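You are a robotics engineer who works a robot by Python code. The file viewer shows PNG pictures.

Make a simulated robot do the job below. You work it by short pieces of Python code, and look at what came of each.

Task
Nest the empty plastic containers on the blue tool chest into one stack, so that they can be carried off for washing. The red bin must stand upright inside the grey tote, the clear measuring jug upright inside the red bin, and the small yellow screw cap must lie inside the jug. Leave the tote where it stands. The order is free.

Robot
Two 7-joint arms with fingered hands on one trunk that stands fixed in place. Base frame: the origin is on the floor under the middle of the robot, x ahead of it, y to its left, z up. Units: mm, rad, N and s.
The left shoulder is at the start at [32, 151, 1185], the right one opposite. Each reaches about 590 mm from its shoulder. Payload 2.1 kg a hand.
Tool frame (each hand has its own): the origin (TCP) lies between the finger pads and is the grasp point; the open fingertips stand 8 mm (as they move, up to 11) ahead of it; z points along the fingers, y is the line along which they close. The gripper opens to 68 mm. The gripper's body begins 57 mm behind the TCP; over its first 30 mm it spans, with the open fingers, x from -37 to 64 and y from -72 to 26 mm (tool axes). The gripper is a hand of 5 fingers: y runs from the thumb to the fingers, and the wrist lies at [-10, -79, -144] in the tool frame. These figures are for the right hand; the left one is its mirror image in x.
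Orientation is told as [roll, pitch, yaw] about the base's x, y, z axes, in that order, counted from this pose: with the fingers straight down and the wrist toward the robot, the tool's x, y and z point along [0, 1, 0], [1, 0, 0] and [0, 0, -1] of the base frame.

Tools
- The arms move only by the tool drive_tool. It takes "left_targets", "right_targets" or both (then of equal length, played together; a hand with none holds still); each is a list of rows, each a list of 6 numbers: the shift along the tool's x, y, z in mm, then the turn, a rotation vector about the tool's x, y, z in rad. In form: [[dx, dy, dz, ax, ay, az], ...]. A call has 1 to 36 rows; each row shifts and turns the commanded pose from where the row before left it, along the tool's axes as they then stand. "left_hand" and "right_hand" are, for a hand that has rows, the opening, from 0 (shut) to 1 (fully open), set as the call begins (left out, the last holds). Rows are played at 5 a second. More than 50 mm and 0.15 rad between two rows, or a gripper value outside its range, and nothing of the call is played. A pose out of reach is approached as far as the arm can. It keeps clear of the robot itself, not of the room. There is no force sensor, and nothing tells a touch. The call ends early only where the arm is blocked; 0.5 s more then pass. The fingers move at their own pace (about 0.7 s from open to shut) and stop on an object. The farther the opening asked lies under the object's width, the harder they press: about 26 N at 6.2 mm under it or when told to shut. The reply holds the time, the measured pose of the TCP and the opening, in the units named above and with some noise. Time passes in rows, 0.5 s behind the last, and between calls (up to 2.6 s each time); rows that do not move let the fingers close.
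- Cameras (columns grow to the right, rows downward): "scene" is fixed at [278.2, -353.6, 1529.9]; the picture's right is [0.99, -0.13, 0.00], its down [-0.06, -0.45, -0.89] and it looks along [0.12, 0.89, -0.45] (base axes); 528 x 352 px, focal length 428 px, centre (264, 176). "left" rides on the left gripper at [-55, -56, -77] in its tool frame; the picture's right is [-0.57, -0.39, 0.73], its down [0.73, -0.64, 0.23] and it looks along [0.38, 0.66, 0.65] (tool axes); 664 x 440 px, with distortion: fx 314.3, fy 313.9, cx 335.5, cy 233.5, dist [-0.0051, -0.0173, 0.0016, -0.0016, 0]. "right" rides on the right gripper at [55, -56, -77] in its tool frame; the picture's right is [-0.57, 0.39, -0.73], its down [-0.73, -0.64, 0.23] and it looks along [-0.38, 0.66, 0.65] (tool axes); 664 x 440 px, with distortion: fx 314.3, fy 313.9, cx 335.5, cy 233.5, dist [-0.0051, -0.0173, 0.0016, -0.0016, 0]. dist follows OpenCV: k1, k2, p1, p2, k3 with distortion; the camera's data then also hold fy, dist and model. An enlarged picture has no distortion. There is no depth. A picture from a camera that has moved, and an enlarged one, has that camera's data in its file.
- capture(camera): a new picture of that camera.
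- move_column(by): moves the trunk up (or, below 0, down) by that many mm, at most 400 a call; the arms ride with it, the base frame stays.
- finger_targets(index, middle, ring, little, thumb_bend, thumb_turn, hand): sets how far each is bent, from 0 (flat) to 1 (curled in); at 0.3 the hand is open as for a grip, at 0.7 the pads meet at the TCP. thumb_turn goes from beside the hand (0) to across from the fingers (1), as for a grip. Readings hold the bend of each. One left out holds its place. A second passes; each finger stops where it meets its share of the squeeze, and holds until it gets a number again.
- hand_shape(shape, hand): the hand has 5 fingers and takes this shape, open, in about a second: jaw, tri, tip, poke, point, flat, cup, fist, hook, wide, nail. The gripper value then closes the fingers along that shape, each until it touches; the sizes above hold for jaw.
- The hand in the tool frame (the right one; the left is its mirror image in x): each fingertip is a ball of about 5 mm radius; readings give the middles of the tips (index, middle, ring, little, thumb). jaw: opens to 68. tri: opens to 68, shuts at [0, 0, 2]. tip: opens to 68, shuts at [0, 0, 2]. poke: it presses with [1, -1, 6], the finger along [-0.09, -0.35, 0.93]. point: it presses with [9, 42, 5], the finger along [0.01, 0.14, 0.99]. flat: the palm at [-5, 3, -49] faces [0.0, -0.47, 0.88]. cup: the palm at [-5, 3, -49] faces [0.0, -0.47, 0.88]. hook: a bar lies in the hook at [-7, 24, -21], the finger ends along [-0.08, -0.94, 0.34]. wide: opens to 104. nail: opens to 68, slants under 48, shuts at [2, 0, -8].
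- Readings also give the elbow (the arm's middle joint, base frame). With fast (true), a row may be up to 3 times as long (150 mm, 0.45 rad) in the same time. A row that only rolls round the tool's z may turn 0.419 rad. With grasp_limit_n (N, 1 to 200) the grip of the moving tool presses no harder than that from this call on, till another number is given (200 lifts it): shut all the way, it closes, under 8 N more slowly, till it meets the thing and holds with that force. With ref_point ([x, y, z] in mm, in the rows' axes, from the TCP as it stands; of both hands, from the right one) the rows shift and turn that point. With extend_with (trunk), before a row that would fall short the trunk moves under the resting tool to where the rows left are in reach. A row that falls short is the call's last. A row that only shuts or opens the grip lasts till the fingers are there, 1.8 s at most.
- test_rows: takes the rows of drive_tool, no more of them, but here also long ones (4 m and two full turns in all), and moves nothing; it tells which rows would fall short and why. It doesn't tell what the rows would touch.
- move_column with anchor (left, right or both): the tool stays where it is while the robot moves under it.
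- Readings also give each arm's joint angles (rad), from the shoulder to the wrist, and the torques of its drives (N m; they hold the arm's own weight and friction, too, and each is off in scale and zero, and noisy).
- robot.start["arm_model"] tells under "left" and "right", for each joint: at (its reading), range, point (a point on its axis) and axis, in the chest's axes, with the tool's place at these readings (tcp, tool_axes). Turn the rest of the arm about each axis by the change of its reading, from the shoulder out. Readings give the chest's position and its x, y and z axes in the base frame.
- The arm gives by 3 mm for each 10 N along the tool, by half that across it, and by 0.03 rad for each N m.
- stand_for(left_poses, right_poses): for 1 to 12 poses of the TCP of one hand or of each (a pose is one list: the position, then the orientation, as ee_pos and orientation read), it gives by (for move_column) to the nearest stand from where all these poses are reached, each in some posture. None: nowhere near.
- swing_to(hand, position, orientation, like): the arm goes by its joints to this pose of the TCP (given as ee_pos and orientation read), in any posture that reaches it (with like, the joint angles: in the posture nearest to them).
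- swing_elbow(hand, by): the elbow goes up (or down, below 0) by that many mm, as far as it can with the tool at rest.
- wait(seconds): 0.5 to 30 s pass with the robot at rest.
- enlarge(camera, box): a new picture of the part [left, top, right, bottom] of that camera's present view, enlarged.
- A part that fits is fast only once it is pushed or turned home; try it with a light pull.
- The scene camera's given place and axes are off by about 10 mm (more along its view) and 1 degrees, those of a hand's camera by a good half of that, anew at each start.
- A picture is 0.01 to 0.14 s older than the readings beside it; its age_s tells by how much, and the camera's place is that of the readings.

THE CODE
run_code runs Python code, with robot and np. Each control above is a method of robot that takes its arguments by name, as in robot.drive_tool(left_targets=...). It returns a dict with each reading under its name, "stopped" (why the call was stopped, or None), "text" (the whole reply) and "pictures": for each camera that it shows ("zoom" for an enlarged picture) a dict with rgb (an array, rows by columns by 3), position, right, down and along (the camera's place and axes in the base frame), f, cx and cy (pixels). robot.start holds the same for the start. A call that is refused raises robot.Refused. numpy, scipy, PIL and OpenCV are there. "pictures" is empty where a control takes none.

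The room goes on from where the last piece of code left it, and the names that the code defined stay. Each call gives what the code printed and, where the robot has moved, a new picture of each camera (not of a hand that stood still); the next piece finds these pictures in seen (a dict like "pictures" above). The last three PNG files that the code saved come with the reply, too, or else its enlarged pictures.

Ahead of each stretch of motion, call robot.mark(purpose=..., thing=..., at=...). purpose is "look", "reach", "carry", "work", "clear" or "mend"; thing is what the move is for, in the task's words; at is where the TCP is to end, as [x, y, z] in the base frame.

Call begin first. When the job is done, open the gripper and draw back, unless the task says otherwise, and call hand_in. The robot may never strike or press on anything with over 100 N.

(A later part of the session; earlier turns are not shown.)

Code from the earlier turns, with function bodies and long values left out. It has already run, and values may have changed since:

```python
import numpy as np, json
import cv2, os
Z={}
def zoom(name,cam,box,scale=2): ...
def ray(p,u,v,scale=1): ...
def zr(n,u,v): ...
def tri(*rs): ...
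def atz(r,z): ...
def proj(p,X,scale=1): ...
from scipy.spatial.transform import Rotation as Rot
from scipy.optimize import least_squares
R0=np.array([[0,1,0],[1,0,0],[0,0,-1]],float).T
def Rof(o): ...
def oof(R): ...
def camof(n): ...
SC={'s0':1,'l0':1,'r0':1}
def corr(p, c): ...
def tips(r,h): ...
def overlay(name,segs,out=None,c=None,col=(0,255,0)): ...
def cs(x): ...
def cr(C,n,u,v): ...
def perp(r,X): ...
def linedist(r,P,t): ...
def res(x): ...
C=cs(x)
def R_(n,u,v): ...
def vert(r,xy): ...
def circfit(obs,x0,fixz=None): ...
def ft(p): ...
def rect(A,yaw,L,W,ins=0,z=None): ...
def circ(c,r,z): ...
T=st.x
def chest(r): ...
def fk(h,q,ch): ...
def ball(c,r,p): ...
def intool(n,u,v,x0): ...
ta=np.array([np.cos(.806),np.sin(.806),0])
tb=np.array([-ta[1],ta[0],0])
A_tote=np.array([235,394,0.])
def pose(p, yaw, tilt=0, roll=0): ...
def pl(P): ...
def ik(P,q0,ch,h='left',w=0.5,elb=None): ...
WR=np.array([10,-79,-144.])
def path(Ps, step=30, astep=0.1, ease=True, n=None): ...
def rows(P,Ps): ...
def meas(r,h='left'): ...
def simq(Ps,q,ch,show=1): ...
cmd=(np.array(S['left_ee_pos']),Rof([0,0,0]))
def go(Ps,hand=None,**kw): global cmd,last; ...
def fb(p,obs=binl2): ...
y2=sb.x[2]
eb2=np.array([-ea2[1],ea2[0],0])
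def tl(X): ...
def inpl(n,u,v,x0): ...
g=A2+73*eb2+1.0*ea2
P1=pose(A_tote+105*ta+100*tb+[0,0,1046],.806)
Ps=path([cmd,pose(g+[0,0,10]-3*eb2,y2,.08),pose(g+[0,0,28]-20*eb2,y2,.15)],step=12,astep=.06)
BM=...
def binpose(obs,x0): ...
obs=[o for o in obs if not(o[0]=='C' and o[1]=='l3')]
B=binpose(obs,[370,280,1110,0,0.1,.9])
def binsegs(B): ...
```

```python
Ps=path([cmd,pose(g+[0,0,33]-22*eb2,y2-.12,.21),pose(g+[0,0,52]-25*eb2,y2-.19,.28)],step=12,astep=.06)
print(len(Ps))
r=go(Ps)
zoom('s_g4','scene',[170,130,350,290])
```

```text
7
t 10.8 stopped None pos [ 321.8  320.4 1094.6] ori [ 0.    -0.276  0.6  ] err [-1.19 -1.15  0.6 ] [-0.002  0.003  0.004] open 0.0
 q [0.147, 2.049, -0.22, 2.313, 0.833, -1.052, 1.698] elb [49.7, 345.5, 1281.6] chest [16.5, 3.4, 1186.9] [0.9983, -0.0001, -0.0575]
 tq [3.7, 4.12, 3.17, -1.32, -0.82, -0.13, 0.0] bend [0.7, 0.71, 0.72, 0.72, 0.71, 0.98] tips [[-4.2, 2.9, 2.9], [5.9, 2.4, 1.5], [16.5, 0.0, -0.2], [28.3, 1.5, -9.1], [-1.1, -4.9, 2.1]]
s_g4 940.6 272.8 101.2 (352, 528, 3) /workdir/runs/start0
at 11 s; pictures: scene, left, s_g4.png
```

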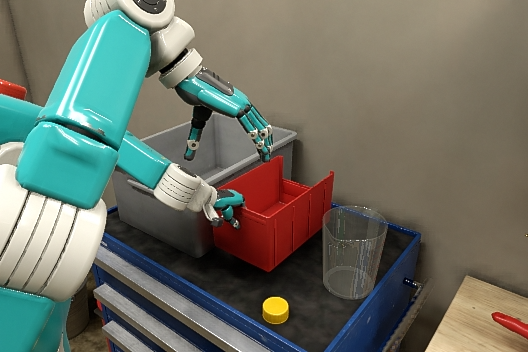

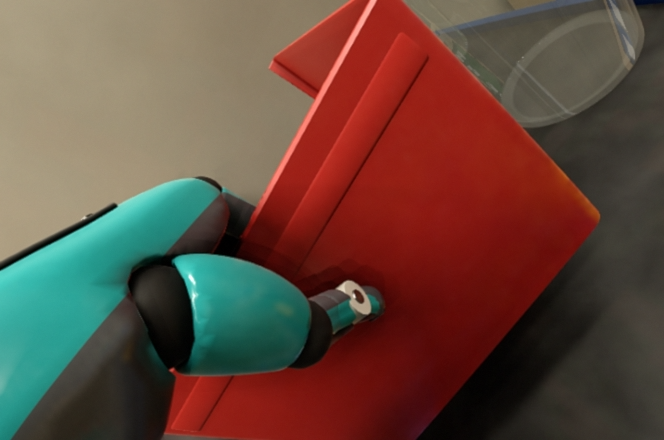

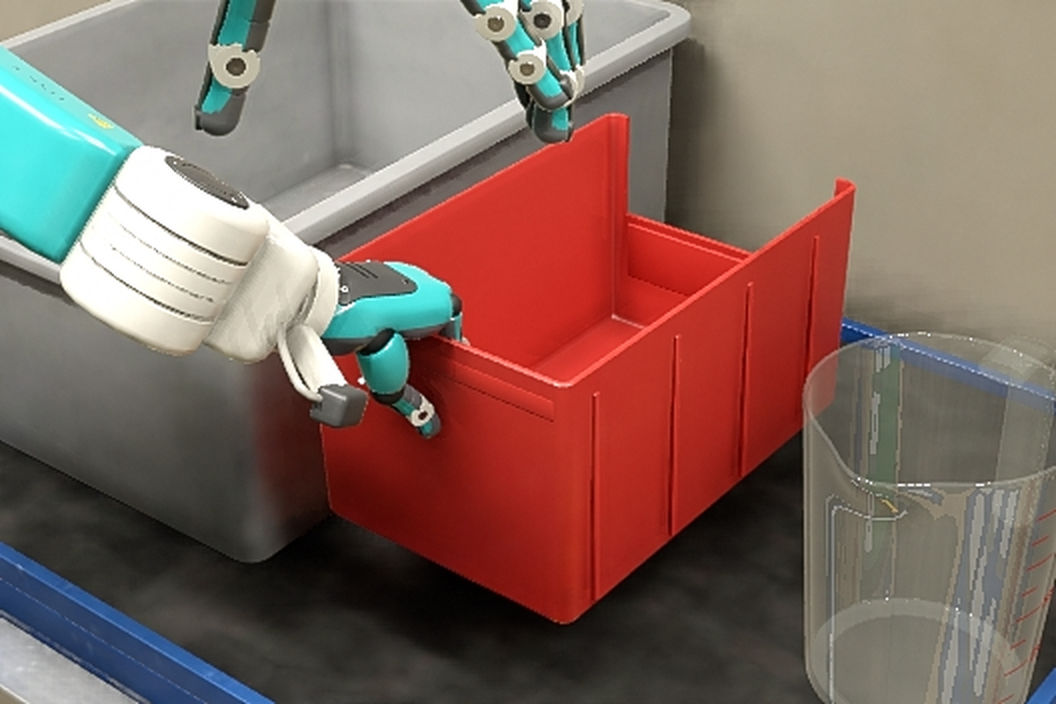

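```python
obs=[('C',627,117),('D',837,180),('ifl',613,316),('r1',597,393),('r2',678,336),('r3',750,284),('r4',816,237),('r1b',591,599),('r2b',672,535),('r3b',742,477),('A',568,386),('Ab',567,625),('Bb',332,512)]
obs=[(k,'s_g4',u,v) for k,u,v in obs]; Z['l4']=seen['left'];SC['l4']=1
obs+=[('Ab','l4',599,215)]
B=binpose(obs,[370,280,1130,0,0.,.8])
pm,Rm=meas(last)
Bt=(Rm.T@(B[0]-pm),Rm.T@B[1])   # bin in tool
def bin_at(P): return P[0]+P[1]@Bt[0],P[1]@Bt[1]
print(Bt)
```

```text
pose [ 372.626  268.269 1134.906   -0.01    -0.001    0.781] res [0.5 0.2 0.7 0.4 0.4 0.2 0.8 2.8 0.7 0.2 0.5 0.8 2.4 1.9]
nr [ 372.626  268.269 1134.906] tote 5 -186
nl [ 268.49   373.423 1133.424] tote 8 -38
fl [ 433.332  536.675 1133.758] tote 240 -44
fr [ 537.468  431.52  1135.24 ] tote 236 -192
nrb [ 373.632  270.347 1011.895] tote 7 -186
nlb [ 272.31   372.659 1010.453] tote 10 -42
flb [ 433.6    532.392 1010.78 ] tote 237 -47
frb [ 534.922  430.08  1012.222] tote 234 -191
TCP in bin [  0.512  73.205 -39.576] rel rot (bin axes) [ 0.01  -0.273 -0.183]
(array([-71.724,  23.024, -35.371]), array([[ 0.18 ,  0.984,  0.01 ],
       [ 0.947, -0.175,  0.269],
       [ 0.267, -0.039, -0.963]]))
at 11 s; pictures: none, as the robot has not moved
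```

```python
def TT(a,b,z): return A_tote+a*ta+b*tb+[0,0,z]
def tt(X): X=np.atleast_2d(X)-A_tote; return np.stack([X@ta,X@tb,X[:,2]],1)
def d_tote(X):
    q=tt(X); best=np.full(len(q),1e9)
    boxes=[((-4,0),(-4,274),(960,1140)),((371,375),(-4,274),(960,1140)),((-4,375),(-4,0),(960,1140)),((-4,375),(270,274),(960,1140)),
           ((-14,0),(-14,284),(1126,1140)),((371,385),(-14,284),(1126,1140)),((-14,385),(-14,0),(1126,1140)),((-14,385),(270,284),(1126,1140))]
    for b in boxes:
        b=np.array(b,float); d=np.linalg.norm(np.maximum(0,np.maximum(b[:,0]-q,q-b[:,1])),axis=1); best=np.minimum(best,d)
    return best
binpts=np.concatenate([np.concatenate(rect([0,0,z],0,232,148)) for z in np.linspace(0,-123,9)]+[np.array([[a,b,-123] for a in np.linspace(0,232,24) for b in np.linspace(0,148,30)])])
hy=.806-.183
Ps=path([cmd,pose(cmd[0]+[0,0,110],y2-.19,.28),pose(TT(15,-95,1252),.6,.28),pose(TT(60,0,1262),hy,.28),pose(TT(105,85,1254),hy,.28),pose(TT(112,100,1215),hy,.27)],step=30)
for P in Ps:
    b=bin_at(P); X=b[0]+binpts@b[1].T
    print(np.round(tt(P[0])[0]),round(d_tote(X).min()),round(X[:,2].min()))
print(robot.test_rows(left_targets=rows(cmd,Ps))['text'])
```

```text
[   9. -114. 1104.] 25 1020
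[   9. -114. 1125.] 25 1040
[   9. -114. 1154.] 25 1069
[   9. -114. 1183.] 25 1098
[   9. -113. 1212.] 25 1127
[  12. -105. 1239.] 23 1155
[  20.  -84. 1255.] 31 1171
[  32.  -58. 1259.] 35 1175
[  44.  -32. 1261.] 37 1177
[  57.   -6. 1262.] 38 1178
[  70.   20. 1262.] 38 1177
[  84.   46. 1260.] 37 1176
[  98.   71. 1257.] 35 1173
[ 109.   92. 1244.] 28 1160
[ 111.   98. 1225.] 24 1140
[ 112.  100. 1215.] 25 1130
every row is in reach
left fingertips at the last pose, as now bent (base frame): [[243.0, 542.0, 1213.0], [237.0, 549.0, 1214.0], [228.0, 557.0, 1215.0], [221.0, 565.0, 1224.0], [236.0, 540.0, 1212.0]]
at 11 s; pictures: scene
```

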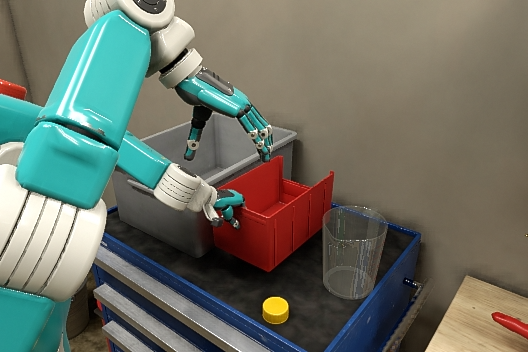

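```python
robot.mark(purpose='carry',thing='red bin',at=[float(a) for a in TT(100,100,1046)])
r=go(Ps)
zoom('s_c1','scene',[90,70,315,260])
```

```text
t 14.7 stopped None pos [ 240.4  541.2 1214.9] ori [-0.004 -0.269  0.623] err [ 0.005 -2.85  -0.1  ] [-0.004 -0.001 -0.001] open 0.0
 q [0.824, 1.963, -0.471, 1.192, 1.686, -1.063, 0.045] elb [-4.4, 357.0, 1252.1] chest [15.3, 5.5, 1183.4] [0.9983, -0.0002, -0.0577]
 tq [1.46, 5.08, 3.92, -0.49, 0.09, 0.94, -0.06] bend [0.71, 0.71, 0.72, 0.72, 0.7, 0.98] tips [[-4.4, 2.3, 1.6], [6.2, 2.4, 2.1], [17.6, -0.4, -0.1], [28.3, 1.5, -9.1], [-0.2, -4.8, 1.9]]
s_c1 792.1 377.9 196.4 (352, 528, 3) /workdir/runs/start0
at 15 s; pictures: scene, left, s_c1.png
```

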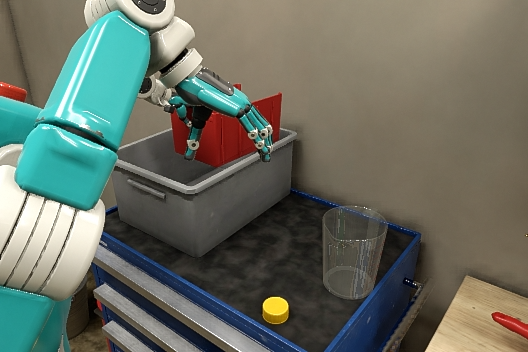

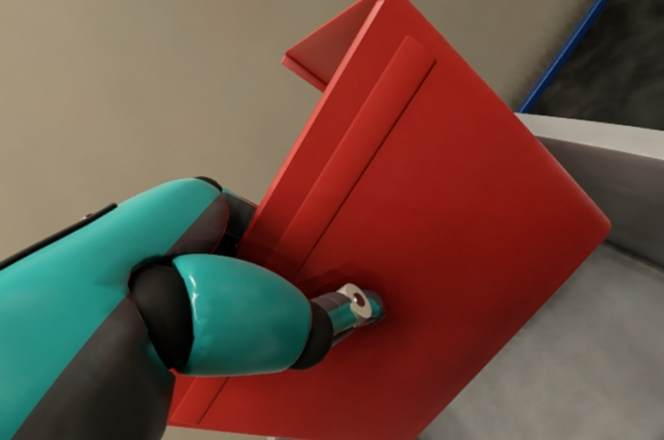

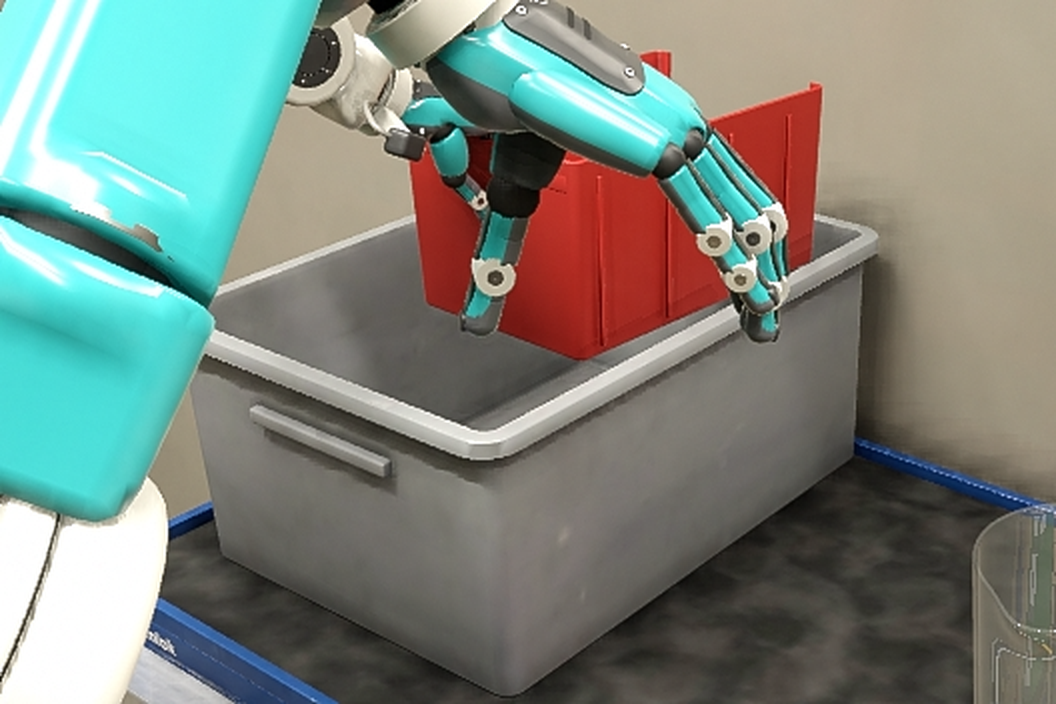

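```python
Z['l5']=seen['left'];SC['l5']=1
obs=[('C',670,53),('D',811,82),('r1',600,177),('r4',789,115),('r1b',603,345),('r2b',668,317),('A',577,160),('Ab',581,359),('Bb',428,303)]
obs=[(k,'s_c1',u,v) for k,u,v in obs]+[('Ab','l5',610,228),('D','l5',281,62)]
B=binpose(obs,[290,490,1255,0,0.,.8])
overlay('l5',binsegs(B)+rect([T[0],T[1],T[5]],T[2],T[4],T[3])+rect([T[0],T[1],T[5]],T[2],T[4],T[3],3,964),c=C['left'])
overlay('s_c1',binsegs(B)+rect([T[0],T[1],T[5]],T[2],T[4],T[3])+rect([T[0],T[1],T[5]],T[2],T[4],T[3],0,960),c=C['scene'])
```

```text
pose [ 291.653  491.55  1256.612   -0.003    0.03     0.756] res [0.9 1.4 0.8 0.1 0.8 1.1 1.9 0.6 2.3 1.4 1.6]
nr [ 291.653  491.55  1256.612] tote 110 27
nl [ 190.133  599.241 1256.229] tote 117 174
fl [ 358.881  758.295 1249.186] tote 349 163
fr [ 460.402  650.604 1249.569] tote 341 15
nrb [ 289.238  491.583 1133.603] tote 108 28
nlb [ 190.461  596.364 1133.23 ] tote 115 172
flb [ 355.572  751.991 1126.34 ] tote 342 161
frb [ 454.349  647.21  1126.712] tote 335 17
TCP in bin [ -1.974  71.393 -41.606] rel rot (bin axes) [ 0.003 -0.299 -0.135]
at 15 s; pictures: l5_o.png, s_c1_o.png
```

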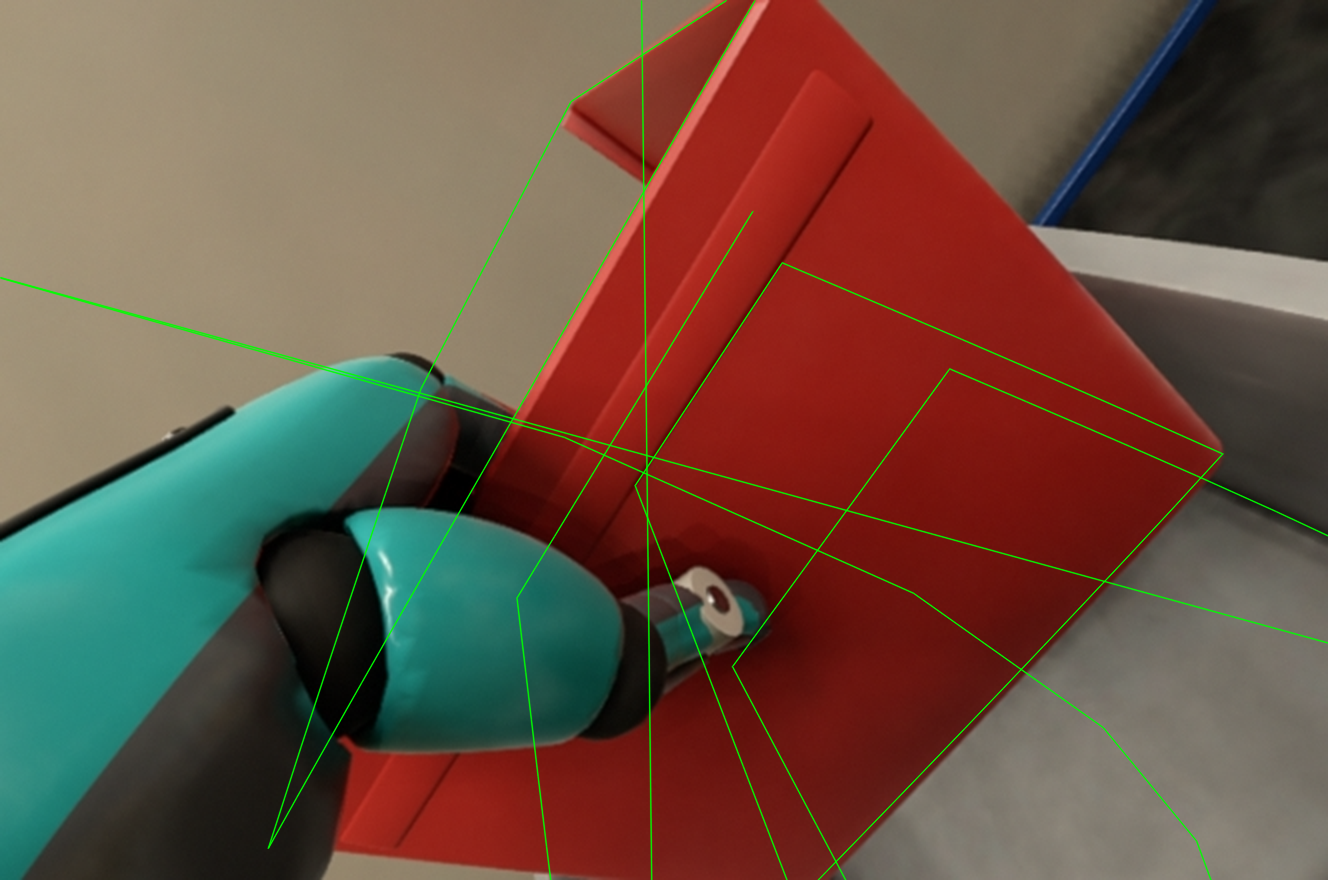

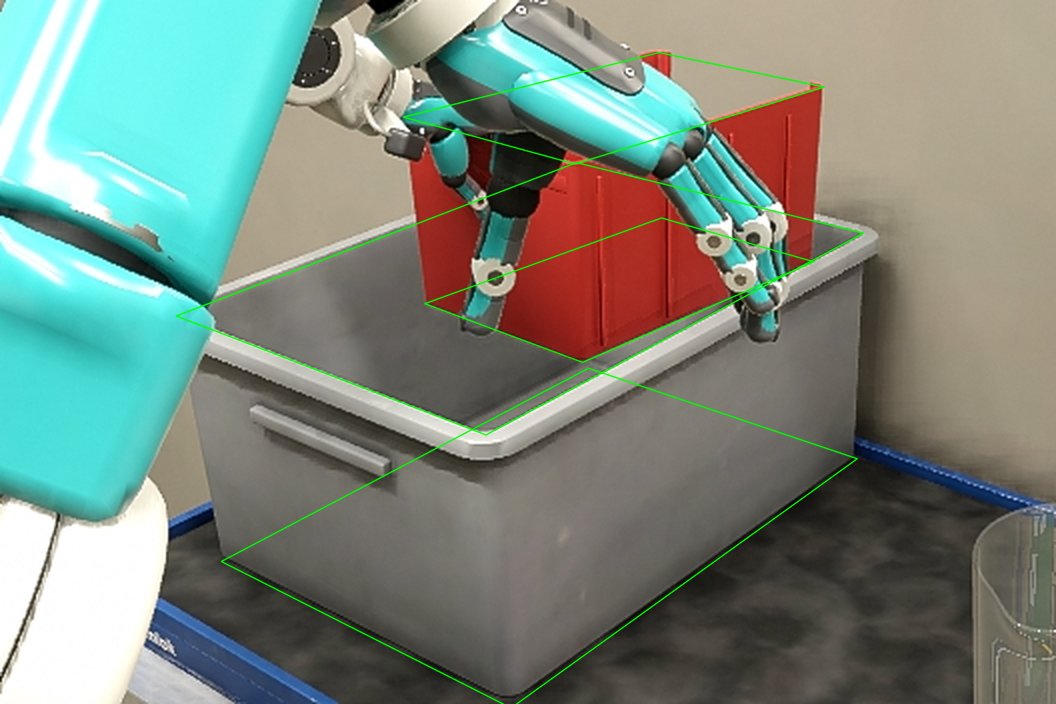

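```python
pm,Rm=meas(last); Bt=(Rm.T@(B[0]-pm),Rm.T@B[1])
hy=.672
Ps=path([cmd,pose(TT(112,106,1160),hy,.23),pose(TT(116,107,1084),hy,.13),pose(TT(111,107,1066),hy,.075),pose(TT(102,107,1047),hy,0.0)],step=20,astep=.06)
def armclear(Ps,q,ch):
    for P in Ps:
        q,e=ik(P,q,ch,w=2); p,R,pts=fk('left',q,ch)
        fa=np.linspace(pts[3],pts[5],30); l7=np.linspace(P[0]+P[1]@WR,P[0]+P[1]@[10,-38,-100],10); cam=P[0]+P[1]@[-55,-56,-77]
        b=bin_at(P); X=b[0]+binpts@b[1].T
        print(np.round(tt(P[0])[0]),'err',round(e,1),'fore',round(d_tote(fa).min()),'link7',round(d_tote(l7).min()),'cam',round(d_tote(cam)[0]),'bin',round(d_tote(X).min()),round(X[:,2].min()),'elb',np.round(pts[3]),round(np.linalg.norm(pts[5]-pts[1])))
armclear(Ps,np.array(last['left_joint angles']),chest(last))
print(robot.test_rows(left_targets=rows(cmd,Ps))['text'])
```

```text
[ 112.  101. 1208.] err 0.0 fore 166 link7 163 cam 131 bin 20 1119 elb [   1.  361. 1248.] 378
[ 112.  103. 1195.] err 0.0 fore 158 link7 151 cam 119 bin 26 1104 elb [  -4.  361. 1245.] 373
[ 112.  105. 1176.] err 0.0 fore 146 link7 134 cam 102 bin 27 1081 elb [  -9.  361. 1243.] 368
[ 112.  106. 1156.] err 0.0 fore 133 link7 119 cam 86 bin 26 1058 elb [ -10.  362. 1240.] 366
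[ 113.  107. 1137.] err 0.0 fore 118 link7 104 cam 71 bin 22 1034 elb [  -9.  363. 1236.] 365
[ 115.  107. 1118.] err 0.0 fore 103 link7 92 cam 58 bin 19 1010 elb [  -7.  364. 1232.] 365
[ 116.  107. 1099.] err 0.0 fore 88 link7 80 cam 49 bin 18 984 elb [  -3.  366. 1228.] 366
[ 116.  107. 1079.] err 0.0 fore 74 link7 70 cam 45 bin 18 956 elb [   2.  368. 1223.] 369
[ 110.  107. 1062.] err 0.0 fore 63 link7 61 cam 42 bin 24 926 elb [   5.  369. 1220.] 369
[ 105.  107. 1052.] err 0.0 fore 57 link7 55 cam 40 bin 30 907 elb [   7.  369. 1219.] 370
[ 102.  107. 1047.] err 0.0 fore 54 link7 53 cam 39 bin 33 898 elb [   7.  369. 1218.] 370
every row is in reach
left fingertips at the last pose, as now bent (base frame): [[230.0, 538.0, 1045.0], [223.0, 547.0, 1045.0], [215.0, 554.0, 1047.0], [210.0, 562.0, 1056.0], [222.0, 537.0, 1045.0]]
at 15 s; pictures: scene
```

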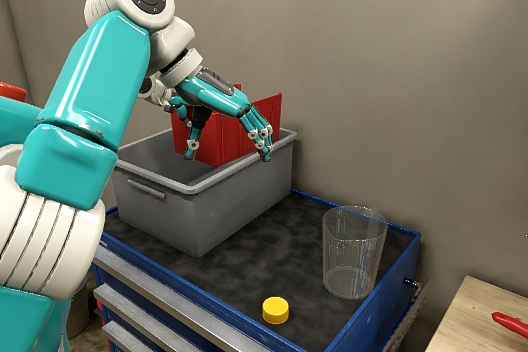

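```python
def path2(Ps,vmax=30,v0=10,v1=6,acc=8,dec=4,astep=.1):
    # speed profile in mm/row: starts at v0, ends at v1
    F=path(Ps,step=30,astep=astep,ease=False,n=600); F=[Ps[0]]+F
    d=[max(np.linalg.norm(F[i+1][0]-F[i][0]),Rot.from_matrix(F[i].__getitem__(1).T@F[i+1][1]).magnitude()*30/astep) for i in range(600)]
    L=np.r_[0,np.cumsum(d)]
    for n in range(1,200):
        v=np.minimum(np.minimum(v0+acc*np.arange(n),v1+dec*np.arange(n)[::-1]),vmax)
        if v.sum()>=L[-1]: break
    u=np.cumsum(v)/v.sum()*L[-1]
    out=[F[min(600,int(np.searchsorted(L,a)))] for a in u[:-1]]+[Ps[-1]]
    return out
Ps=path2([cmd,pose(TT(112,106,1160),hy,.23),pose(TT(116,107,1084),hy,.13),pose(TT(111,107,1066),hy,.075),pose(TT(102,107,1047),hy,0.0)],vmax=24,v1=4,dec=2)
print(len(Ps),[round(p[2]) for p,R in Ps])
r=go(Ps)
zoom('s_c2','scene',[90,70,315,260])
```

```text
13 [1206, 1188, 1166, 1145, 1126, 1109, 1094, 1080, 1070, 1061, 1054, 1050, 1047]
t 17.8 stopped None pos [ 226.8  540.3 1047.3] ori [ 0.001 -0.004  0.672] err [-1.621 -1.381  0.3  ] [ 0.003 -0.003  0.   ] open 0.0
 q [0.974, 1.892, -1.176, 1.293, 1.742, -0.757, 0.133] elb [0.1, 365.4, 1220.9] chest [15.1, 5.2, 1183.4] [0.9983, -0.0002, -0.0575]
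 tq [1.31, 3.59, 2.58, -0.48, 0.05, 0.33, 0.05] bend [0.71, 0.71, 0.72, 0.73, 0.7, 0.98] tips [[-5.0, 2.5, 2.9], [8.1, 2.8, 1.5], [17.6, -0.4, -0.1], [26.7, -0.6, -9.4], [-0.9, -5.1, 2.0]]
s_c2 792.1 377.9 196.4 (352, 528, 3) /workdir/runs/start0
at 18 s; pictures: scene, left, s_c2.png
```

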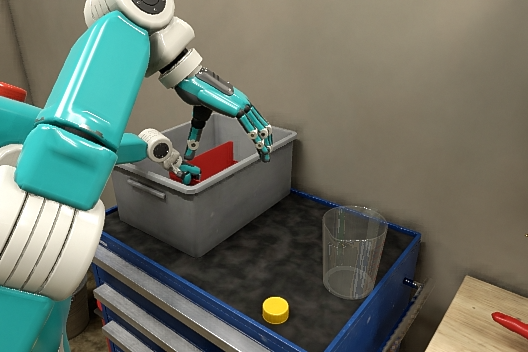

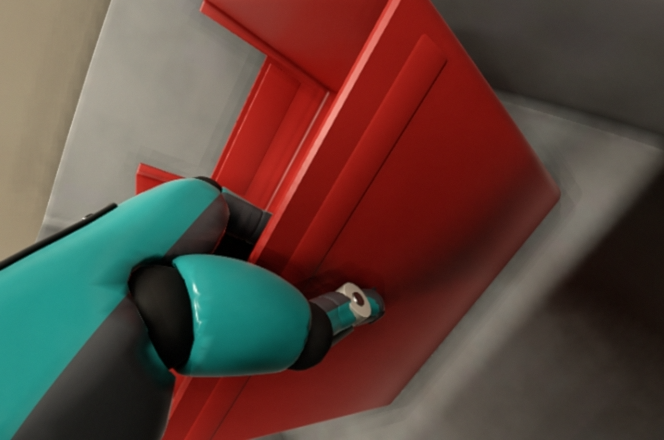

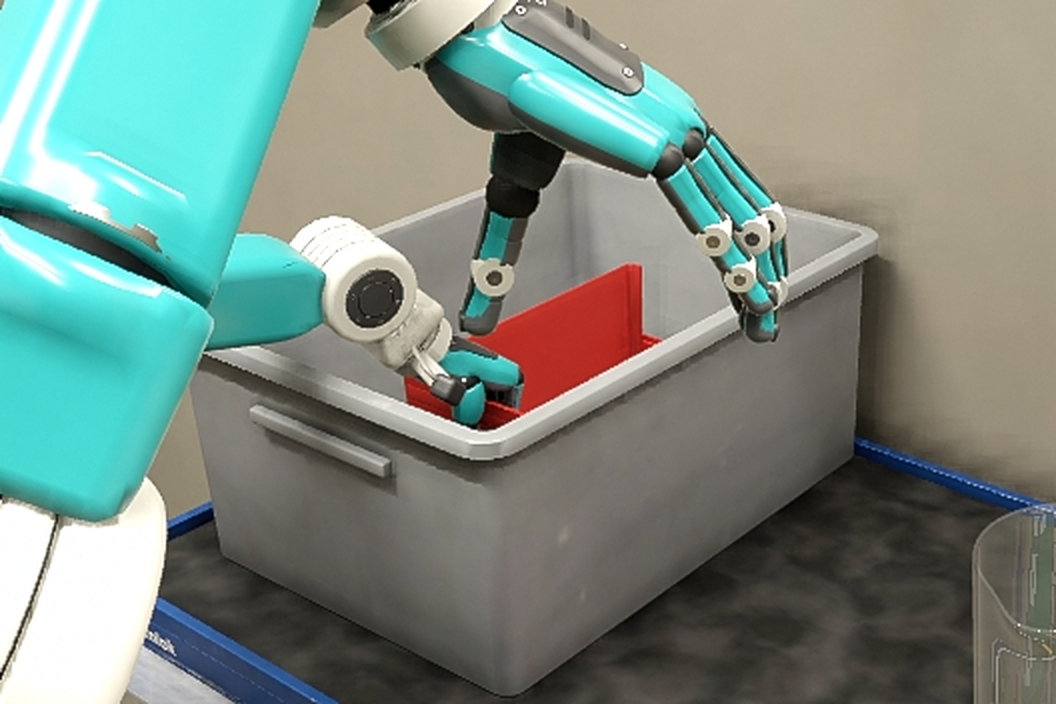

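```python
Z['l6']=seen['left'];SC['l6']=1
obs=[('C','s_c2',640,265),('C','l6',141,163),('D','l6',200,10),('Ab','l6',559,198),('Bb','l6',389,404),('ifr','l6',329,93)]
def binpose2(obs,lines,x0):
    def f(p):
        R=Rot.from_euler('xyz',p[3:]).as_matrix()
        r=[perp(R_(n,u,v),p[:3]+R@BM[k]) for k,n,u,v in obs]
        for side,n,u,v in lines:
            P,t={'R':((0,0,0),(1,0,0)),'L':((0,147.8,0),(1,0,0)),'N':((0,0,0),(0,1,0))}[side]
            r.append([linedist(R_(n,u,v),p[:3]+R@P,R@t),0,0])
        return np.concatenate(r)
    s=least_squares(f,x0); R=Rot.from_euler('xyz',s.x[3:]).as_matrix()
    print('pose',s.x,'res',np.round(np.linalg.norm(s.fun.reshape(-1,3),axis=1),1))
    for nm,c in {'nr':(0,0,0),'nl':(0,148,0),'fl':(232,148,0),'fr':(232,0,0)}.items(): print(nm,tt(s.x[:3]+R@c))
    return s.x[:3],R
B=binpose2(obs,[('N','l6',385,10),('N','l6',325,115),('N','l6',262,237),('L','s_c2',490,334),('L','s_c2',600,276)],[280,490,1088,0,0,.8])
overlay('l6',binsegs(B)+rect([T[0],T[1],T[5]],T[2],T[4],T[3],7,964)[:1],c=C['left'])
```

```text
pose [ 280.42   490.441 1086.449    0.005    0.007    0.817] res [2.6 0.9 0.1 2.7 2.9 1.9 0.8 1.2 0.6 2.  2.1]
nr [[ 101.033   34.003 1086.449]]
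nl [[  99.375  181.992 1087.246]]
fl [[ 331.354  184.6   1085.657]]
fr [[ 333.013   36.611 1084.86 ]]
at 18 s; pictures: l6_o.png
```

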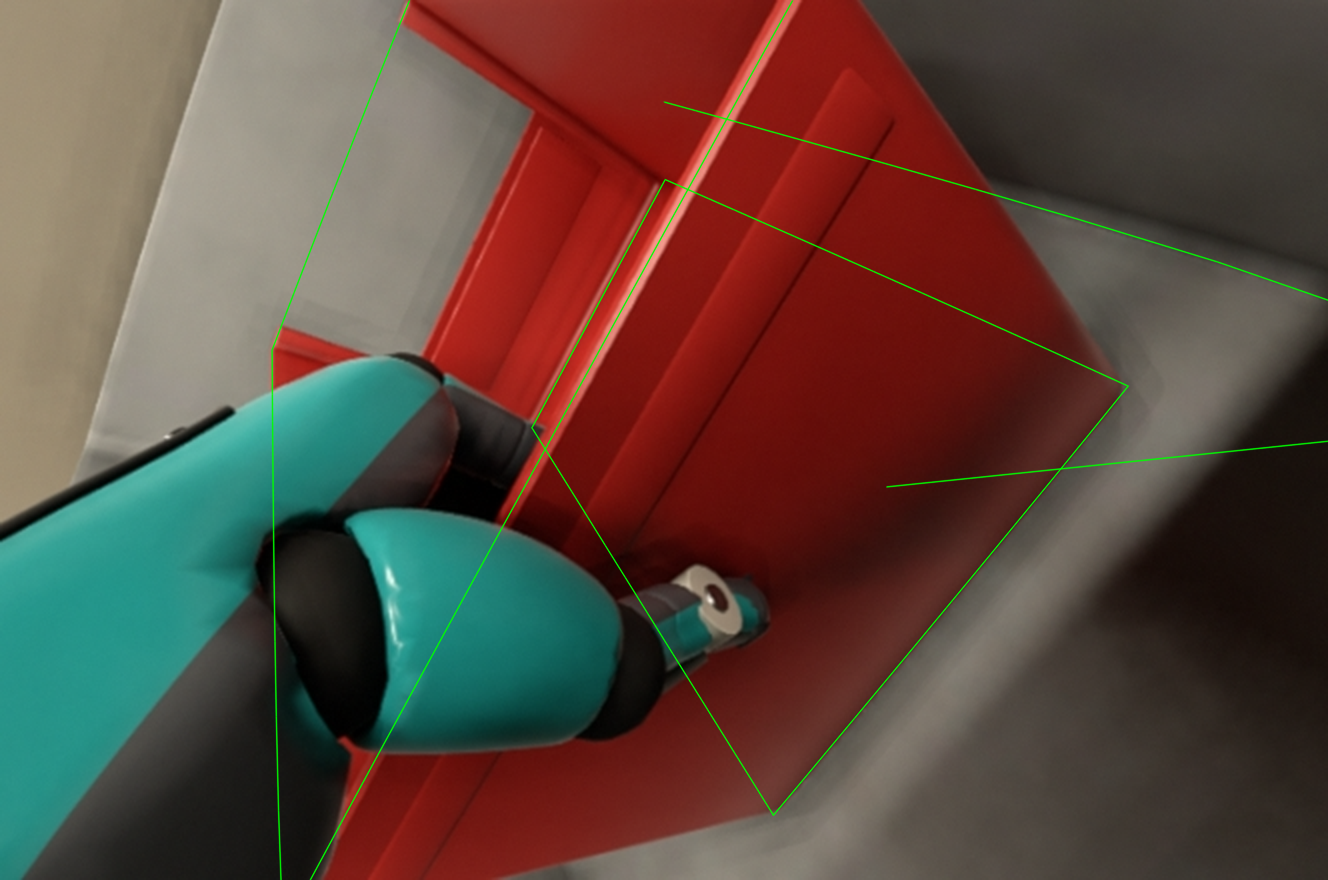

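```python
B_tote=B
capc=np.array([377.7,216.3,0])
cyaw=.45
def handsph(op):
    # op: half-gap of the tip centres
    s=(op-25)/13.5
    S_=[(-4,op,3,5.5),(7,op,3,5.5),(18,op,0,5.5),(28,op*.8+7,-10,5.5),(0,-op,2,6.5),
        (-6,27+13*s,-9,7),(7,28+13*s,-9,7),(19,28+13*s,-12,7),(29,27+8*s,-20,7),
        (-8,27+8*s,-26,8),(6,28+8*s,-27,8),(20,27+8*s,-28,8),(30,23+5*s,-33,7.5),
        (-9,23+4*s,-41,7),(6,25+4*s,-42,7),(20,24+4*s,-41,7),(30,18+3*s,-43,7),
        (-8,19,-56,8.5),(5,21,-57,8.5),(19,20,-54,8.5),(31,13,-53,8),
        (0,-27.5-6.5*s,-12,8),(0,-26.5-4*s,-22,6.5),(0,-25.5-2*s,-32,8.5),(0,-20,-45,12.5),(0,-18,-58,12),
        (-6,5,-66,11),(29,0,-62,10),(-5,-10,-74,12),(27,-14,-69,11),(20,-24,-68,11),(4,-26,-70,11),(10,5,-72,11),(10,-12,-80,12),
        (-55,-56,-77,14),(-44,-53,-83,8),(-33,-50,-89,9),(-22,-47,-95,10)]
    ax=np.array([0,.693,.72]); u=np.array([1.,0,0]); v=np.cross(ax,u)
    for d,rr in [(70,22),(58,26),(44,27),(25,27),(5,30)]:
        for t in np.linspace(0,2*np.pi,14,endpoint=False): S_.append(tuple(WR+ax*d+rr*(np.cos(t)*u+np.sin(t)*v))+(7,))
    return np.array(S_,float)
def sph_at(P,H): return P[0]+H[:,:3]@P[1].T
def check(Ps,op,extra=None):
    q=np.array(last['left_joint angles']); ch=chest(last); H=handsph(op)
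    for P in Ps:
        q,e=ik(P,q,ch,w=2); pts=fk('left',q,ch)[2]; X=sph_at(P,H)
        print(np.round(P[0]),'err',round(e,1),'fore',round(d_tote(np.linspace(pts[3],pts[5],30)).min()),'hand-tote',round((d_tote(X)-H[:,3]).min()),'' if extra is None else round((extra(X)-H[:,3]).min(),1),'elb',np.round(pts[3]),round(np.linalg.norm(pts[5]-pts[1])),np.round(q,1))
Gc=pose(capc+[0,0,974],cyaw,.05); Gc=(Gc[0]-1.5*Gc[1][:,0],Gc[1])
preC=(Gc[0]+[0,0,55],Gc[1])
Ps=path2([cmd,pose(TT(102,107,1110),hy),pose(TT(95,85,1172),hy),pose(TT(55,-20,1188),.62),pose(TT(5,-150,1140),.52,.03),(Gc[0]+[-3,5,90],Gc[1]),preC],vmax=42,v0=12,v1=10,acc=10,dec=10)
check(Ps,38.5)
print(robot.test_rows(left_targets=rows(cmd,Ps+[Gc]))['text'])
```

```text
[ 228.  542. 1060.] err 0.0 fore 65 hand-tote 25  elb [   6.  369. 1217.] 370 [ 1.   1.9 -1.1  1.3  1.7 -0.8  0.1]
[ 228.  542. 1081.] err 0.0 fore 84 hand-tote 29  elb [   6.  368. 1220.] 372 [ 1.   1.9 -1.   1.2  1.7 -0.9  0.1]
[ 228.  542. 1113.] err 0.0 fore 109 hand-tote 49  elb [   9.  368. 1223.] 377 [ 0.9  1.9 -0.8  1.2  1.6 -1.1  0.1]
[ 233.  533. 1154.] err 0.1 fore 138 hand-tote 55  elb [  18.  367. 1233.] 381 [ 0.8  1.8 -0.5  1.1  1.6 -1.2  0.1]
[ 247.  505. 1178.] err 0.0 fore 158 hand-tote 56  elb [  20.  363. 1246.] 371 [ 0.6  1.9 -0.3  1.2  1.6 -1.3  0.2]
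[ 265.  468. 1185.] err 0.0 fore 168 hand-tote 41  elb [  19.  361. 1254.] 352 [ 0.6  1.9 -0.2  1.4  1.6 -1.3  0.4]
[ 283.  430. 1188.] err 0.0 fore 177 hand-tote 39  elb [  24.  357. 1264.] 334 [ 0.5  2.  -0.1  1.6  1.6 -1.3  0.6]
[ 300.  393. 1185.] err 0.0 fore 183 hand-tote 44  elb [  33.  352. 1277.] 318 [ 0.3  2.  -0.   1.7  1.6 -1.3  0.7]
[ 318.  357. 1173.] err 0.0 fore 180 hand-tote 63  elb [  45.  346. 1288.] 302 [ 0.2  2.1  0.1  1.8  1.6 -1.2  0.9]
[ 334.  322. 1156.] err 0.0 fore 177 hand-tote 89  elb [  62.  337. 1299.] 288 [ 0.   2.1  0.2  1.9  1.6 -1.1  1.1]
[ 349.  288. 1137.] err 0.0 fore 178 hand-tote 117  elb [  83.  326. 1309.] 277 [-0.1  2.2  0.2  2.   1.5 -1.   1.2]
[ 361.  256. 1113.] err 0.0 fore 180 hand-tote 137  elb [ 108.  312. 1315.] 269 [-0.3  2.3  0.3  2.   1.4 -1.   1.4]
[ 371.  230. 1085.] err 0.0 fore 180 hand-tote 153  elb [ 134.  298. 1312.] 265 [-0.5  2.4  0.4  2.   1.3 -0.9  1.6]
[ 376.  219. 1058.] err 0.0 fore 174 hand-tote 160  elb [ 153.  291. 1303.] 265 [-0.6  2.4  0.4  2.   1.2 -0.9  1.7]
[ 378.  216. 1039.] err 0.0 fore 167 hand-tote 161  elb [ 164.  289. 1294.] 266 [-0.7  2.4  0.4  2.   1.1 -0.9  1.8]
[ 378.  215. 1029.] err 0.0 fore 163 hand-tote 162  elb [ 168.  288. 1289.] 267 [-0.7  2.4  0.4  2.   1.  -0.9  1.9]
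every row is in reach
left fingertips at the last pose, as now bent (base frame): [[380.0, 211.0, 972.0], [375.0, 221.0, 973.0], [369.0, 229.0, 975.0], [365.0, 237.0, 984.0], [373.0, 210.0, 973.0]]
at 18 s; pictures: scene
```

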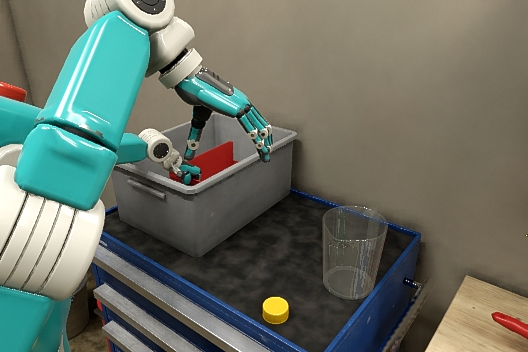

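```python
up=pose(TT(100,100,1165),hy)
robot.mark(purpose='clear',thing='red bin',at=[float(a) for a in up[0]])
Ps=[cmd,cmd]+path2([cmd,pose(TT(102,107,1110),hy),up],vmax=40,v0=10,v1=25,acc=12,dec=10)
r=go(Ps,hand=1.0)
Z['l7']=robot.capture(camera='left')['pictures']['left'];SC['l7']=1
overlay('l7',binsegs(B_tote),c=C['left'])
robot.mark(purpose='reach',thing='yellow screw cap',at=[float(a) for a in Gc[0]])
Ps=path2([cmd,pose(TT(80,45,1183),hy-.02),pose(TT(55,-20,1186),.62),pose(TT(5,-150,1140),.52,.03),(Gc[0]+[-3,5,90],Gc[1]),preC],vmax=42,v0=20,v1=10,acc=12,dec=10)
r=go(Ps)
Z['l8']=robot.capture(camera='left')['pictures']['left'];SC['l8']=1
overlay('l8',[circ([377.7,216.3],23,981),circ([377.7,216.3],23,960),circ([537,284],58.6,1103),circ([537,284],50.6,960)],c=C['left'])
```

```text
t 21.0 stopped None pos [ 232.8  537.3 1166.3] ori [0.001 0.005 0.672] err [0.713 1.909 1.3  ] [-0.002  0.005 -0.   ] open 65.7
 q [0.75, 1.778, -0.288, 1.073, 1.475, -1.368, 0.056] elb [25.6, 367.5, 1226.2] chest [14.7, 5.1, 1184.0] [0.9984, -0.0002, -0.0574]
 tq [1.7, 4.36, 1.79, 0.1, 0.03, 0.16, -0.04] bend [0.29, 0.3, 0.3, 0.31, 0.31, 0.97] tips [[-3.9, 39.2, 2.2], [6.9, 39.6, 2.1], [17.7, 39.4, 0.6], [29.3, 37.5, -12.7], [0.1, -39.0, 1.3]]
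t 23.9 stopped None pos [ 377.   213.5 1030.2] ori [-0.004 -0.046  0.458] err [-1.352 -1.449  1.2  ] [-0.005  0.002  0.008] open 65.7
 q [-0.752, 2.337, 0.51, 2.054, 1.023, -0.974, 1.836] elb [164.3, 297.4, 1279.6] chest [15.3, 1.4, 1185.9] [0.9983, -0.0001, -0.0581]
 tq [5.4, 1.44, 1.98, -0.87, -0.08, 0.01, -0.05] bend [0.3, 0.3, 0.3, 0.31, 0.31, 0.97] tips [[-3.9, 39.2, 2.2], [6.9, 39.6, 2.1], [17.7, 39.4, 0.6], [29.3, 37.5, -12.7], [0.1, -39.0, 1.3]]
at 24 s; pictures: scene, left, l7_o.png, l8_o.png
```

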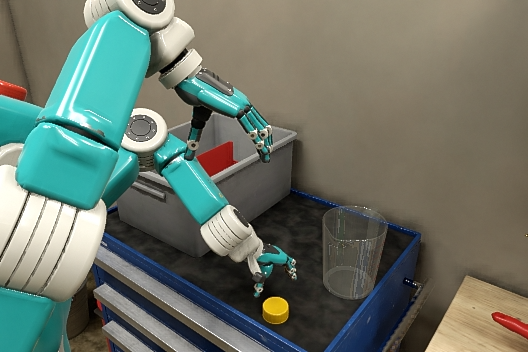

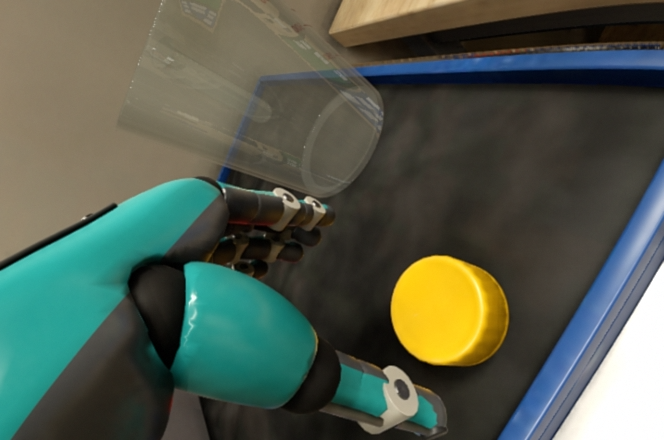

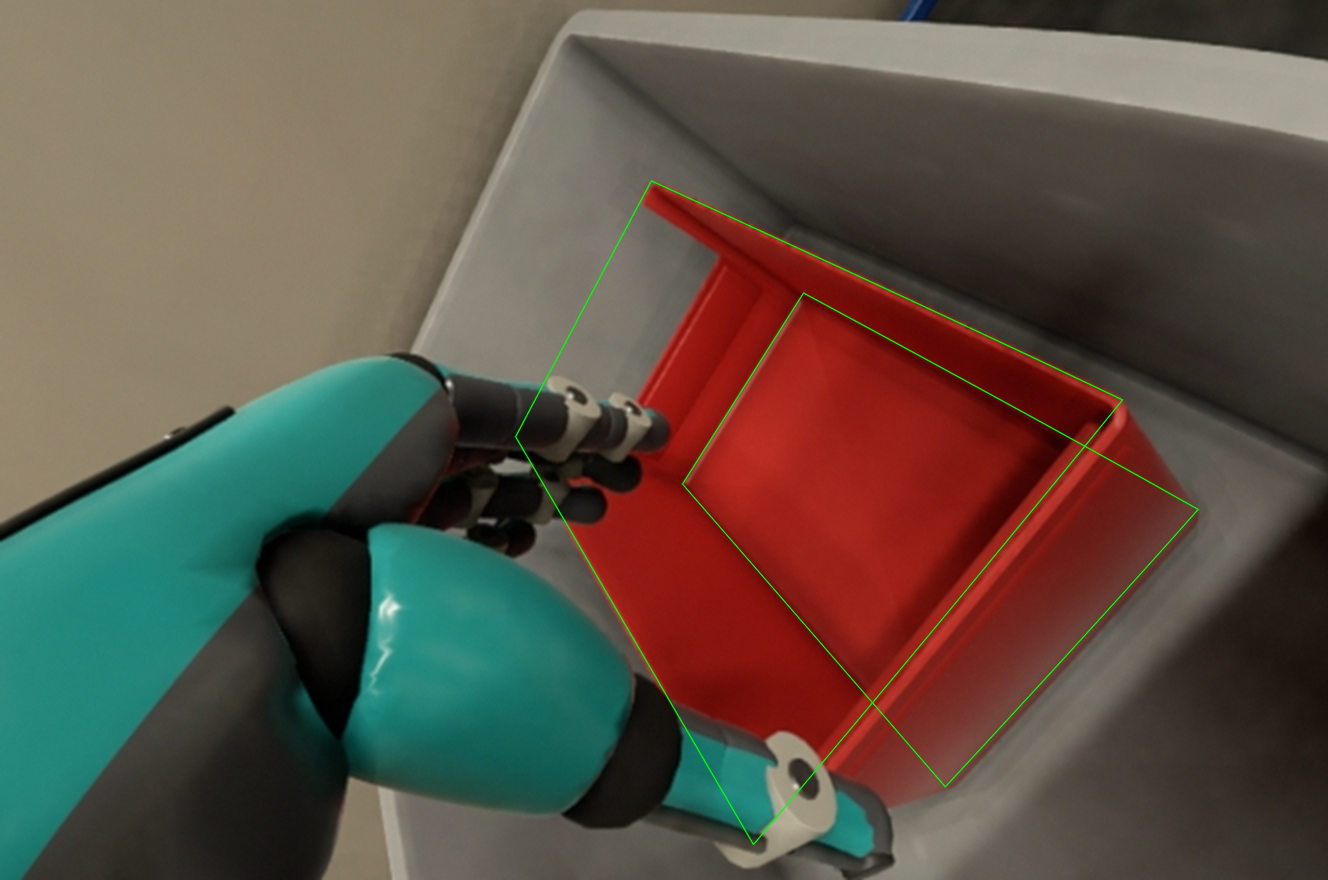

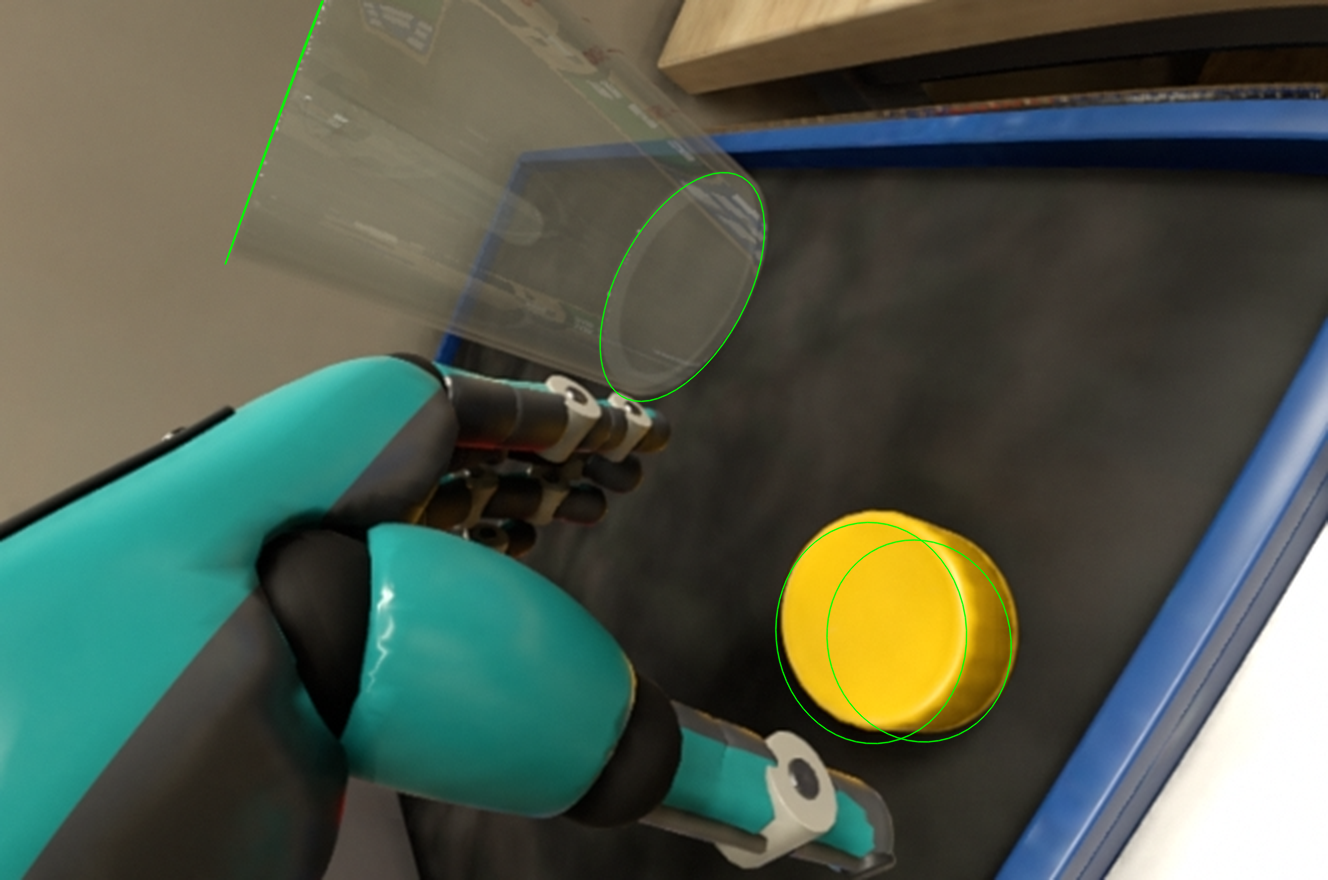

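```python
im=Z['l8']['rgb'].astype(int)
m=((im[...,0]>120)&(im[...,2]<0.45*im[...,0])&(im[...,1]>0.55*im[...,0])).astype(np.uint8); m[:240]=0; m[:,:380]=0; m[380:]=0
cn=max(cv2.findContours(m,cv2.RETR_EXTERNAL,cv2.CHAIN_APPROX_NONE)[0],key=len)[:,0,:]
top=[('l8',u,v) for u,v in cn[::6] if u<435]; bot=[('l8',u,v) for u,v in cn[::6] if u>480]
print(circfit(top,[378,216,23],980.5)); print(circfit(bot,[378,216,23],961))
print(circfit([('l8',382,110),('l8',378,140),('l8',360,174),('l8',340,192),('l8',325,196),('l8',372,87)],[537,284,50],960))
```

```text
(array([380.205, 214.5  ,  22.682]), array([-0.1,  0.3, -0.1, -0. , -0.1, -0.1,  0.1, -0.2,  0. , -0.1, -0.1,
        0.1,  0. ,  0.2, -0. , -0. ,  0.1, -0.2,  0.2, -0. , -0. ,  0.2,
       -0.2]))
(array([380.753, 211.547,  20.516]), array([ 0.7,  1.8,  1.4,  1.2,  2.1,  1.3,  0.3, -0.2, -0.7, -1.2, -1.5,
       -1.7, -1.2, -0.9, -0.6, -0.6, -0.1,  0. , -0.1, -0.1, -0. ,  0.1,
        0.1, -0. , -0.1]))
(array([536.677, 280.93 ,  48.87 ]), array([ 0.8,  0.1, -0.6, -0.6,  0.6, -0.4]))
at 24 s; pictures: none, as the robot has not moved
```

```python
Gc=pose([381.0,216.0,973.5],cyaw,.05); Gc=(Gc[0]-1.5*Gc[1][:,0],Gc[1])
robot.mark(purpose='reach',thing='yellow screw cap',at=[float(a) for a in Gc[0]])
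r=go(path2([cmd,(Gc[0]+[0,0,25],Gc[1]),Gc],vmax=22,v0=12,v1=6,acc=10,dec=8))
r=go([cmd],hand=0.58)
zoom('s_cap','scene',[230,250,330,340])
```

```text
t 25.2 stopped None pos [379.5 211.  977.2] ori [-0.004 -0.044  0.457] err [-2.152 -3.649  3.7  ] [-0.006  0.004  0.007] open 67.9
 q [-0.988, 2.379, 0.525, 1.984, 0.813, -0.939, 2.012] elb [187.0, 291.0, 1250.5] chest [15.4, 1.4, 1186.0] [0.9983, -0.0001, -0.058]
 tq [4.85, 1.32, 1.23, -0.41, 0.08, 0.02, -0.04] bend [0.3, 0.3, 0.3, 0.31, 0.3, 0.97] tips [[-3.9, 39.2, 2.2], [6.9, 39.6, 2.1], [17.7, 39.4, 0.6], [29.3, 37.5, -12.7], [0.1, -39.0, 1.3]]
t 26.5 stopped None pos [379.7 212.7 975.4] ori [-0.005 -0.046  0.455] err [-1.952 -1.949  1.9  ] [-0.006  0.001  0.005] open 35.0
 q [-0.99, 2.379, 0.524, 1.984, 0.81, -0.941, 2.016] elb [187.0, 291.0, 1250.5] chest [15.4, 1.5, 1185.9] [0.9983, -0.0001, -0.0581]
 tq [5.54, 0.93, 2.0, -0.52, -0.09, -0.1, -0.01] bend [0.46, 0.44, 0.48, 0.53, 0.53, 0.99] tips [[-3.9, 24.5, 2.5], [7.6, 26.3, 2.5], [18.6, 23.9, -0.4], [28.1, 20.3, -8.0], [-1.5, -23.6, 1.9]]
s_cap 1672.2 201.4 -289.4 (352, 528, 3) /workdir/runs/start0
at 27 s; pictures: scene, left, s_cap.png
```

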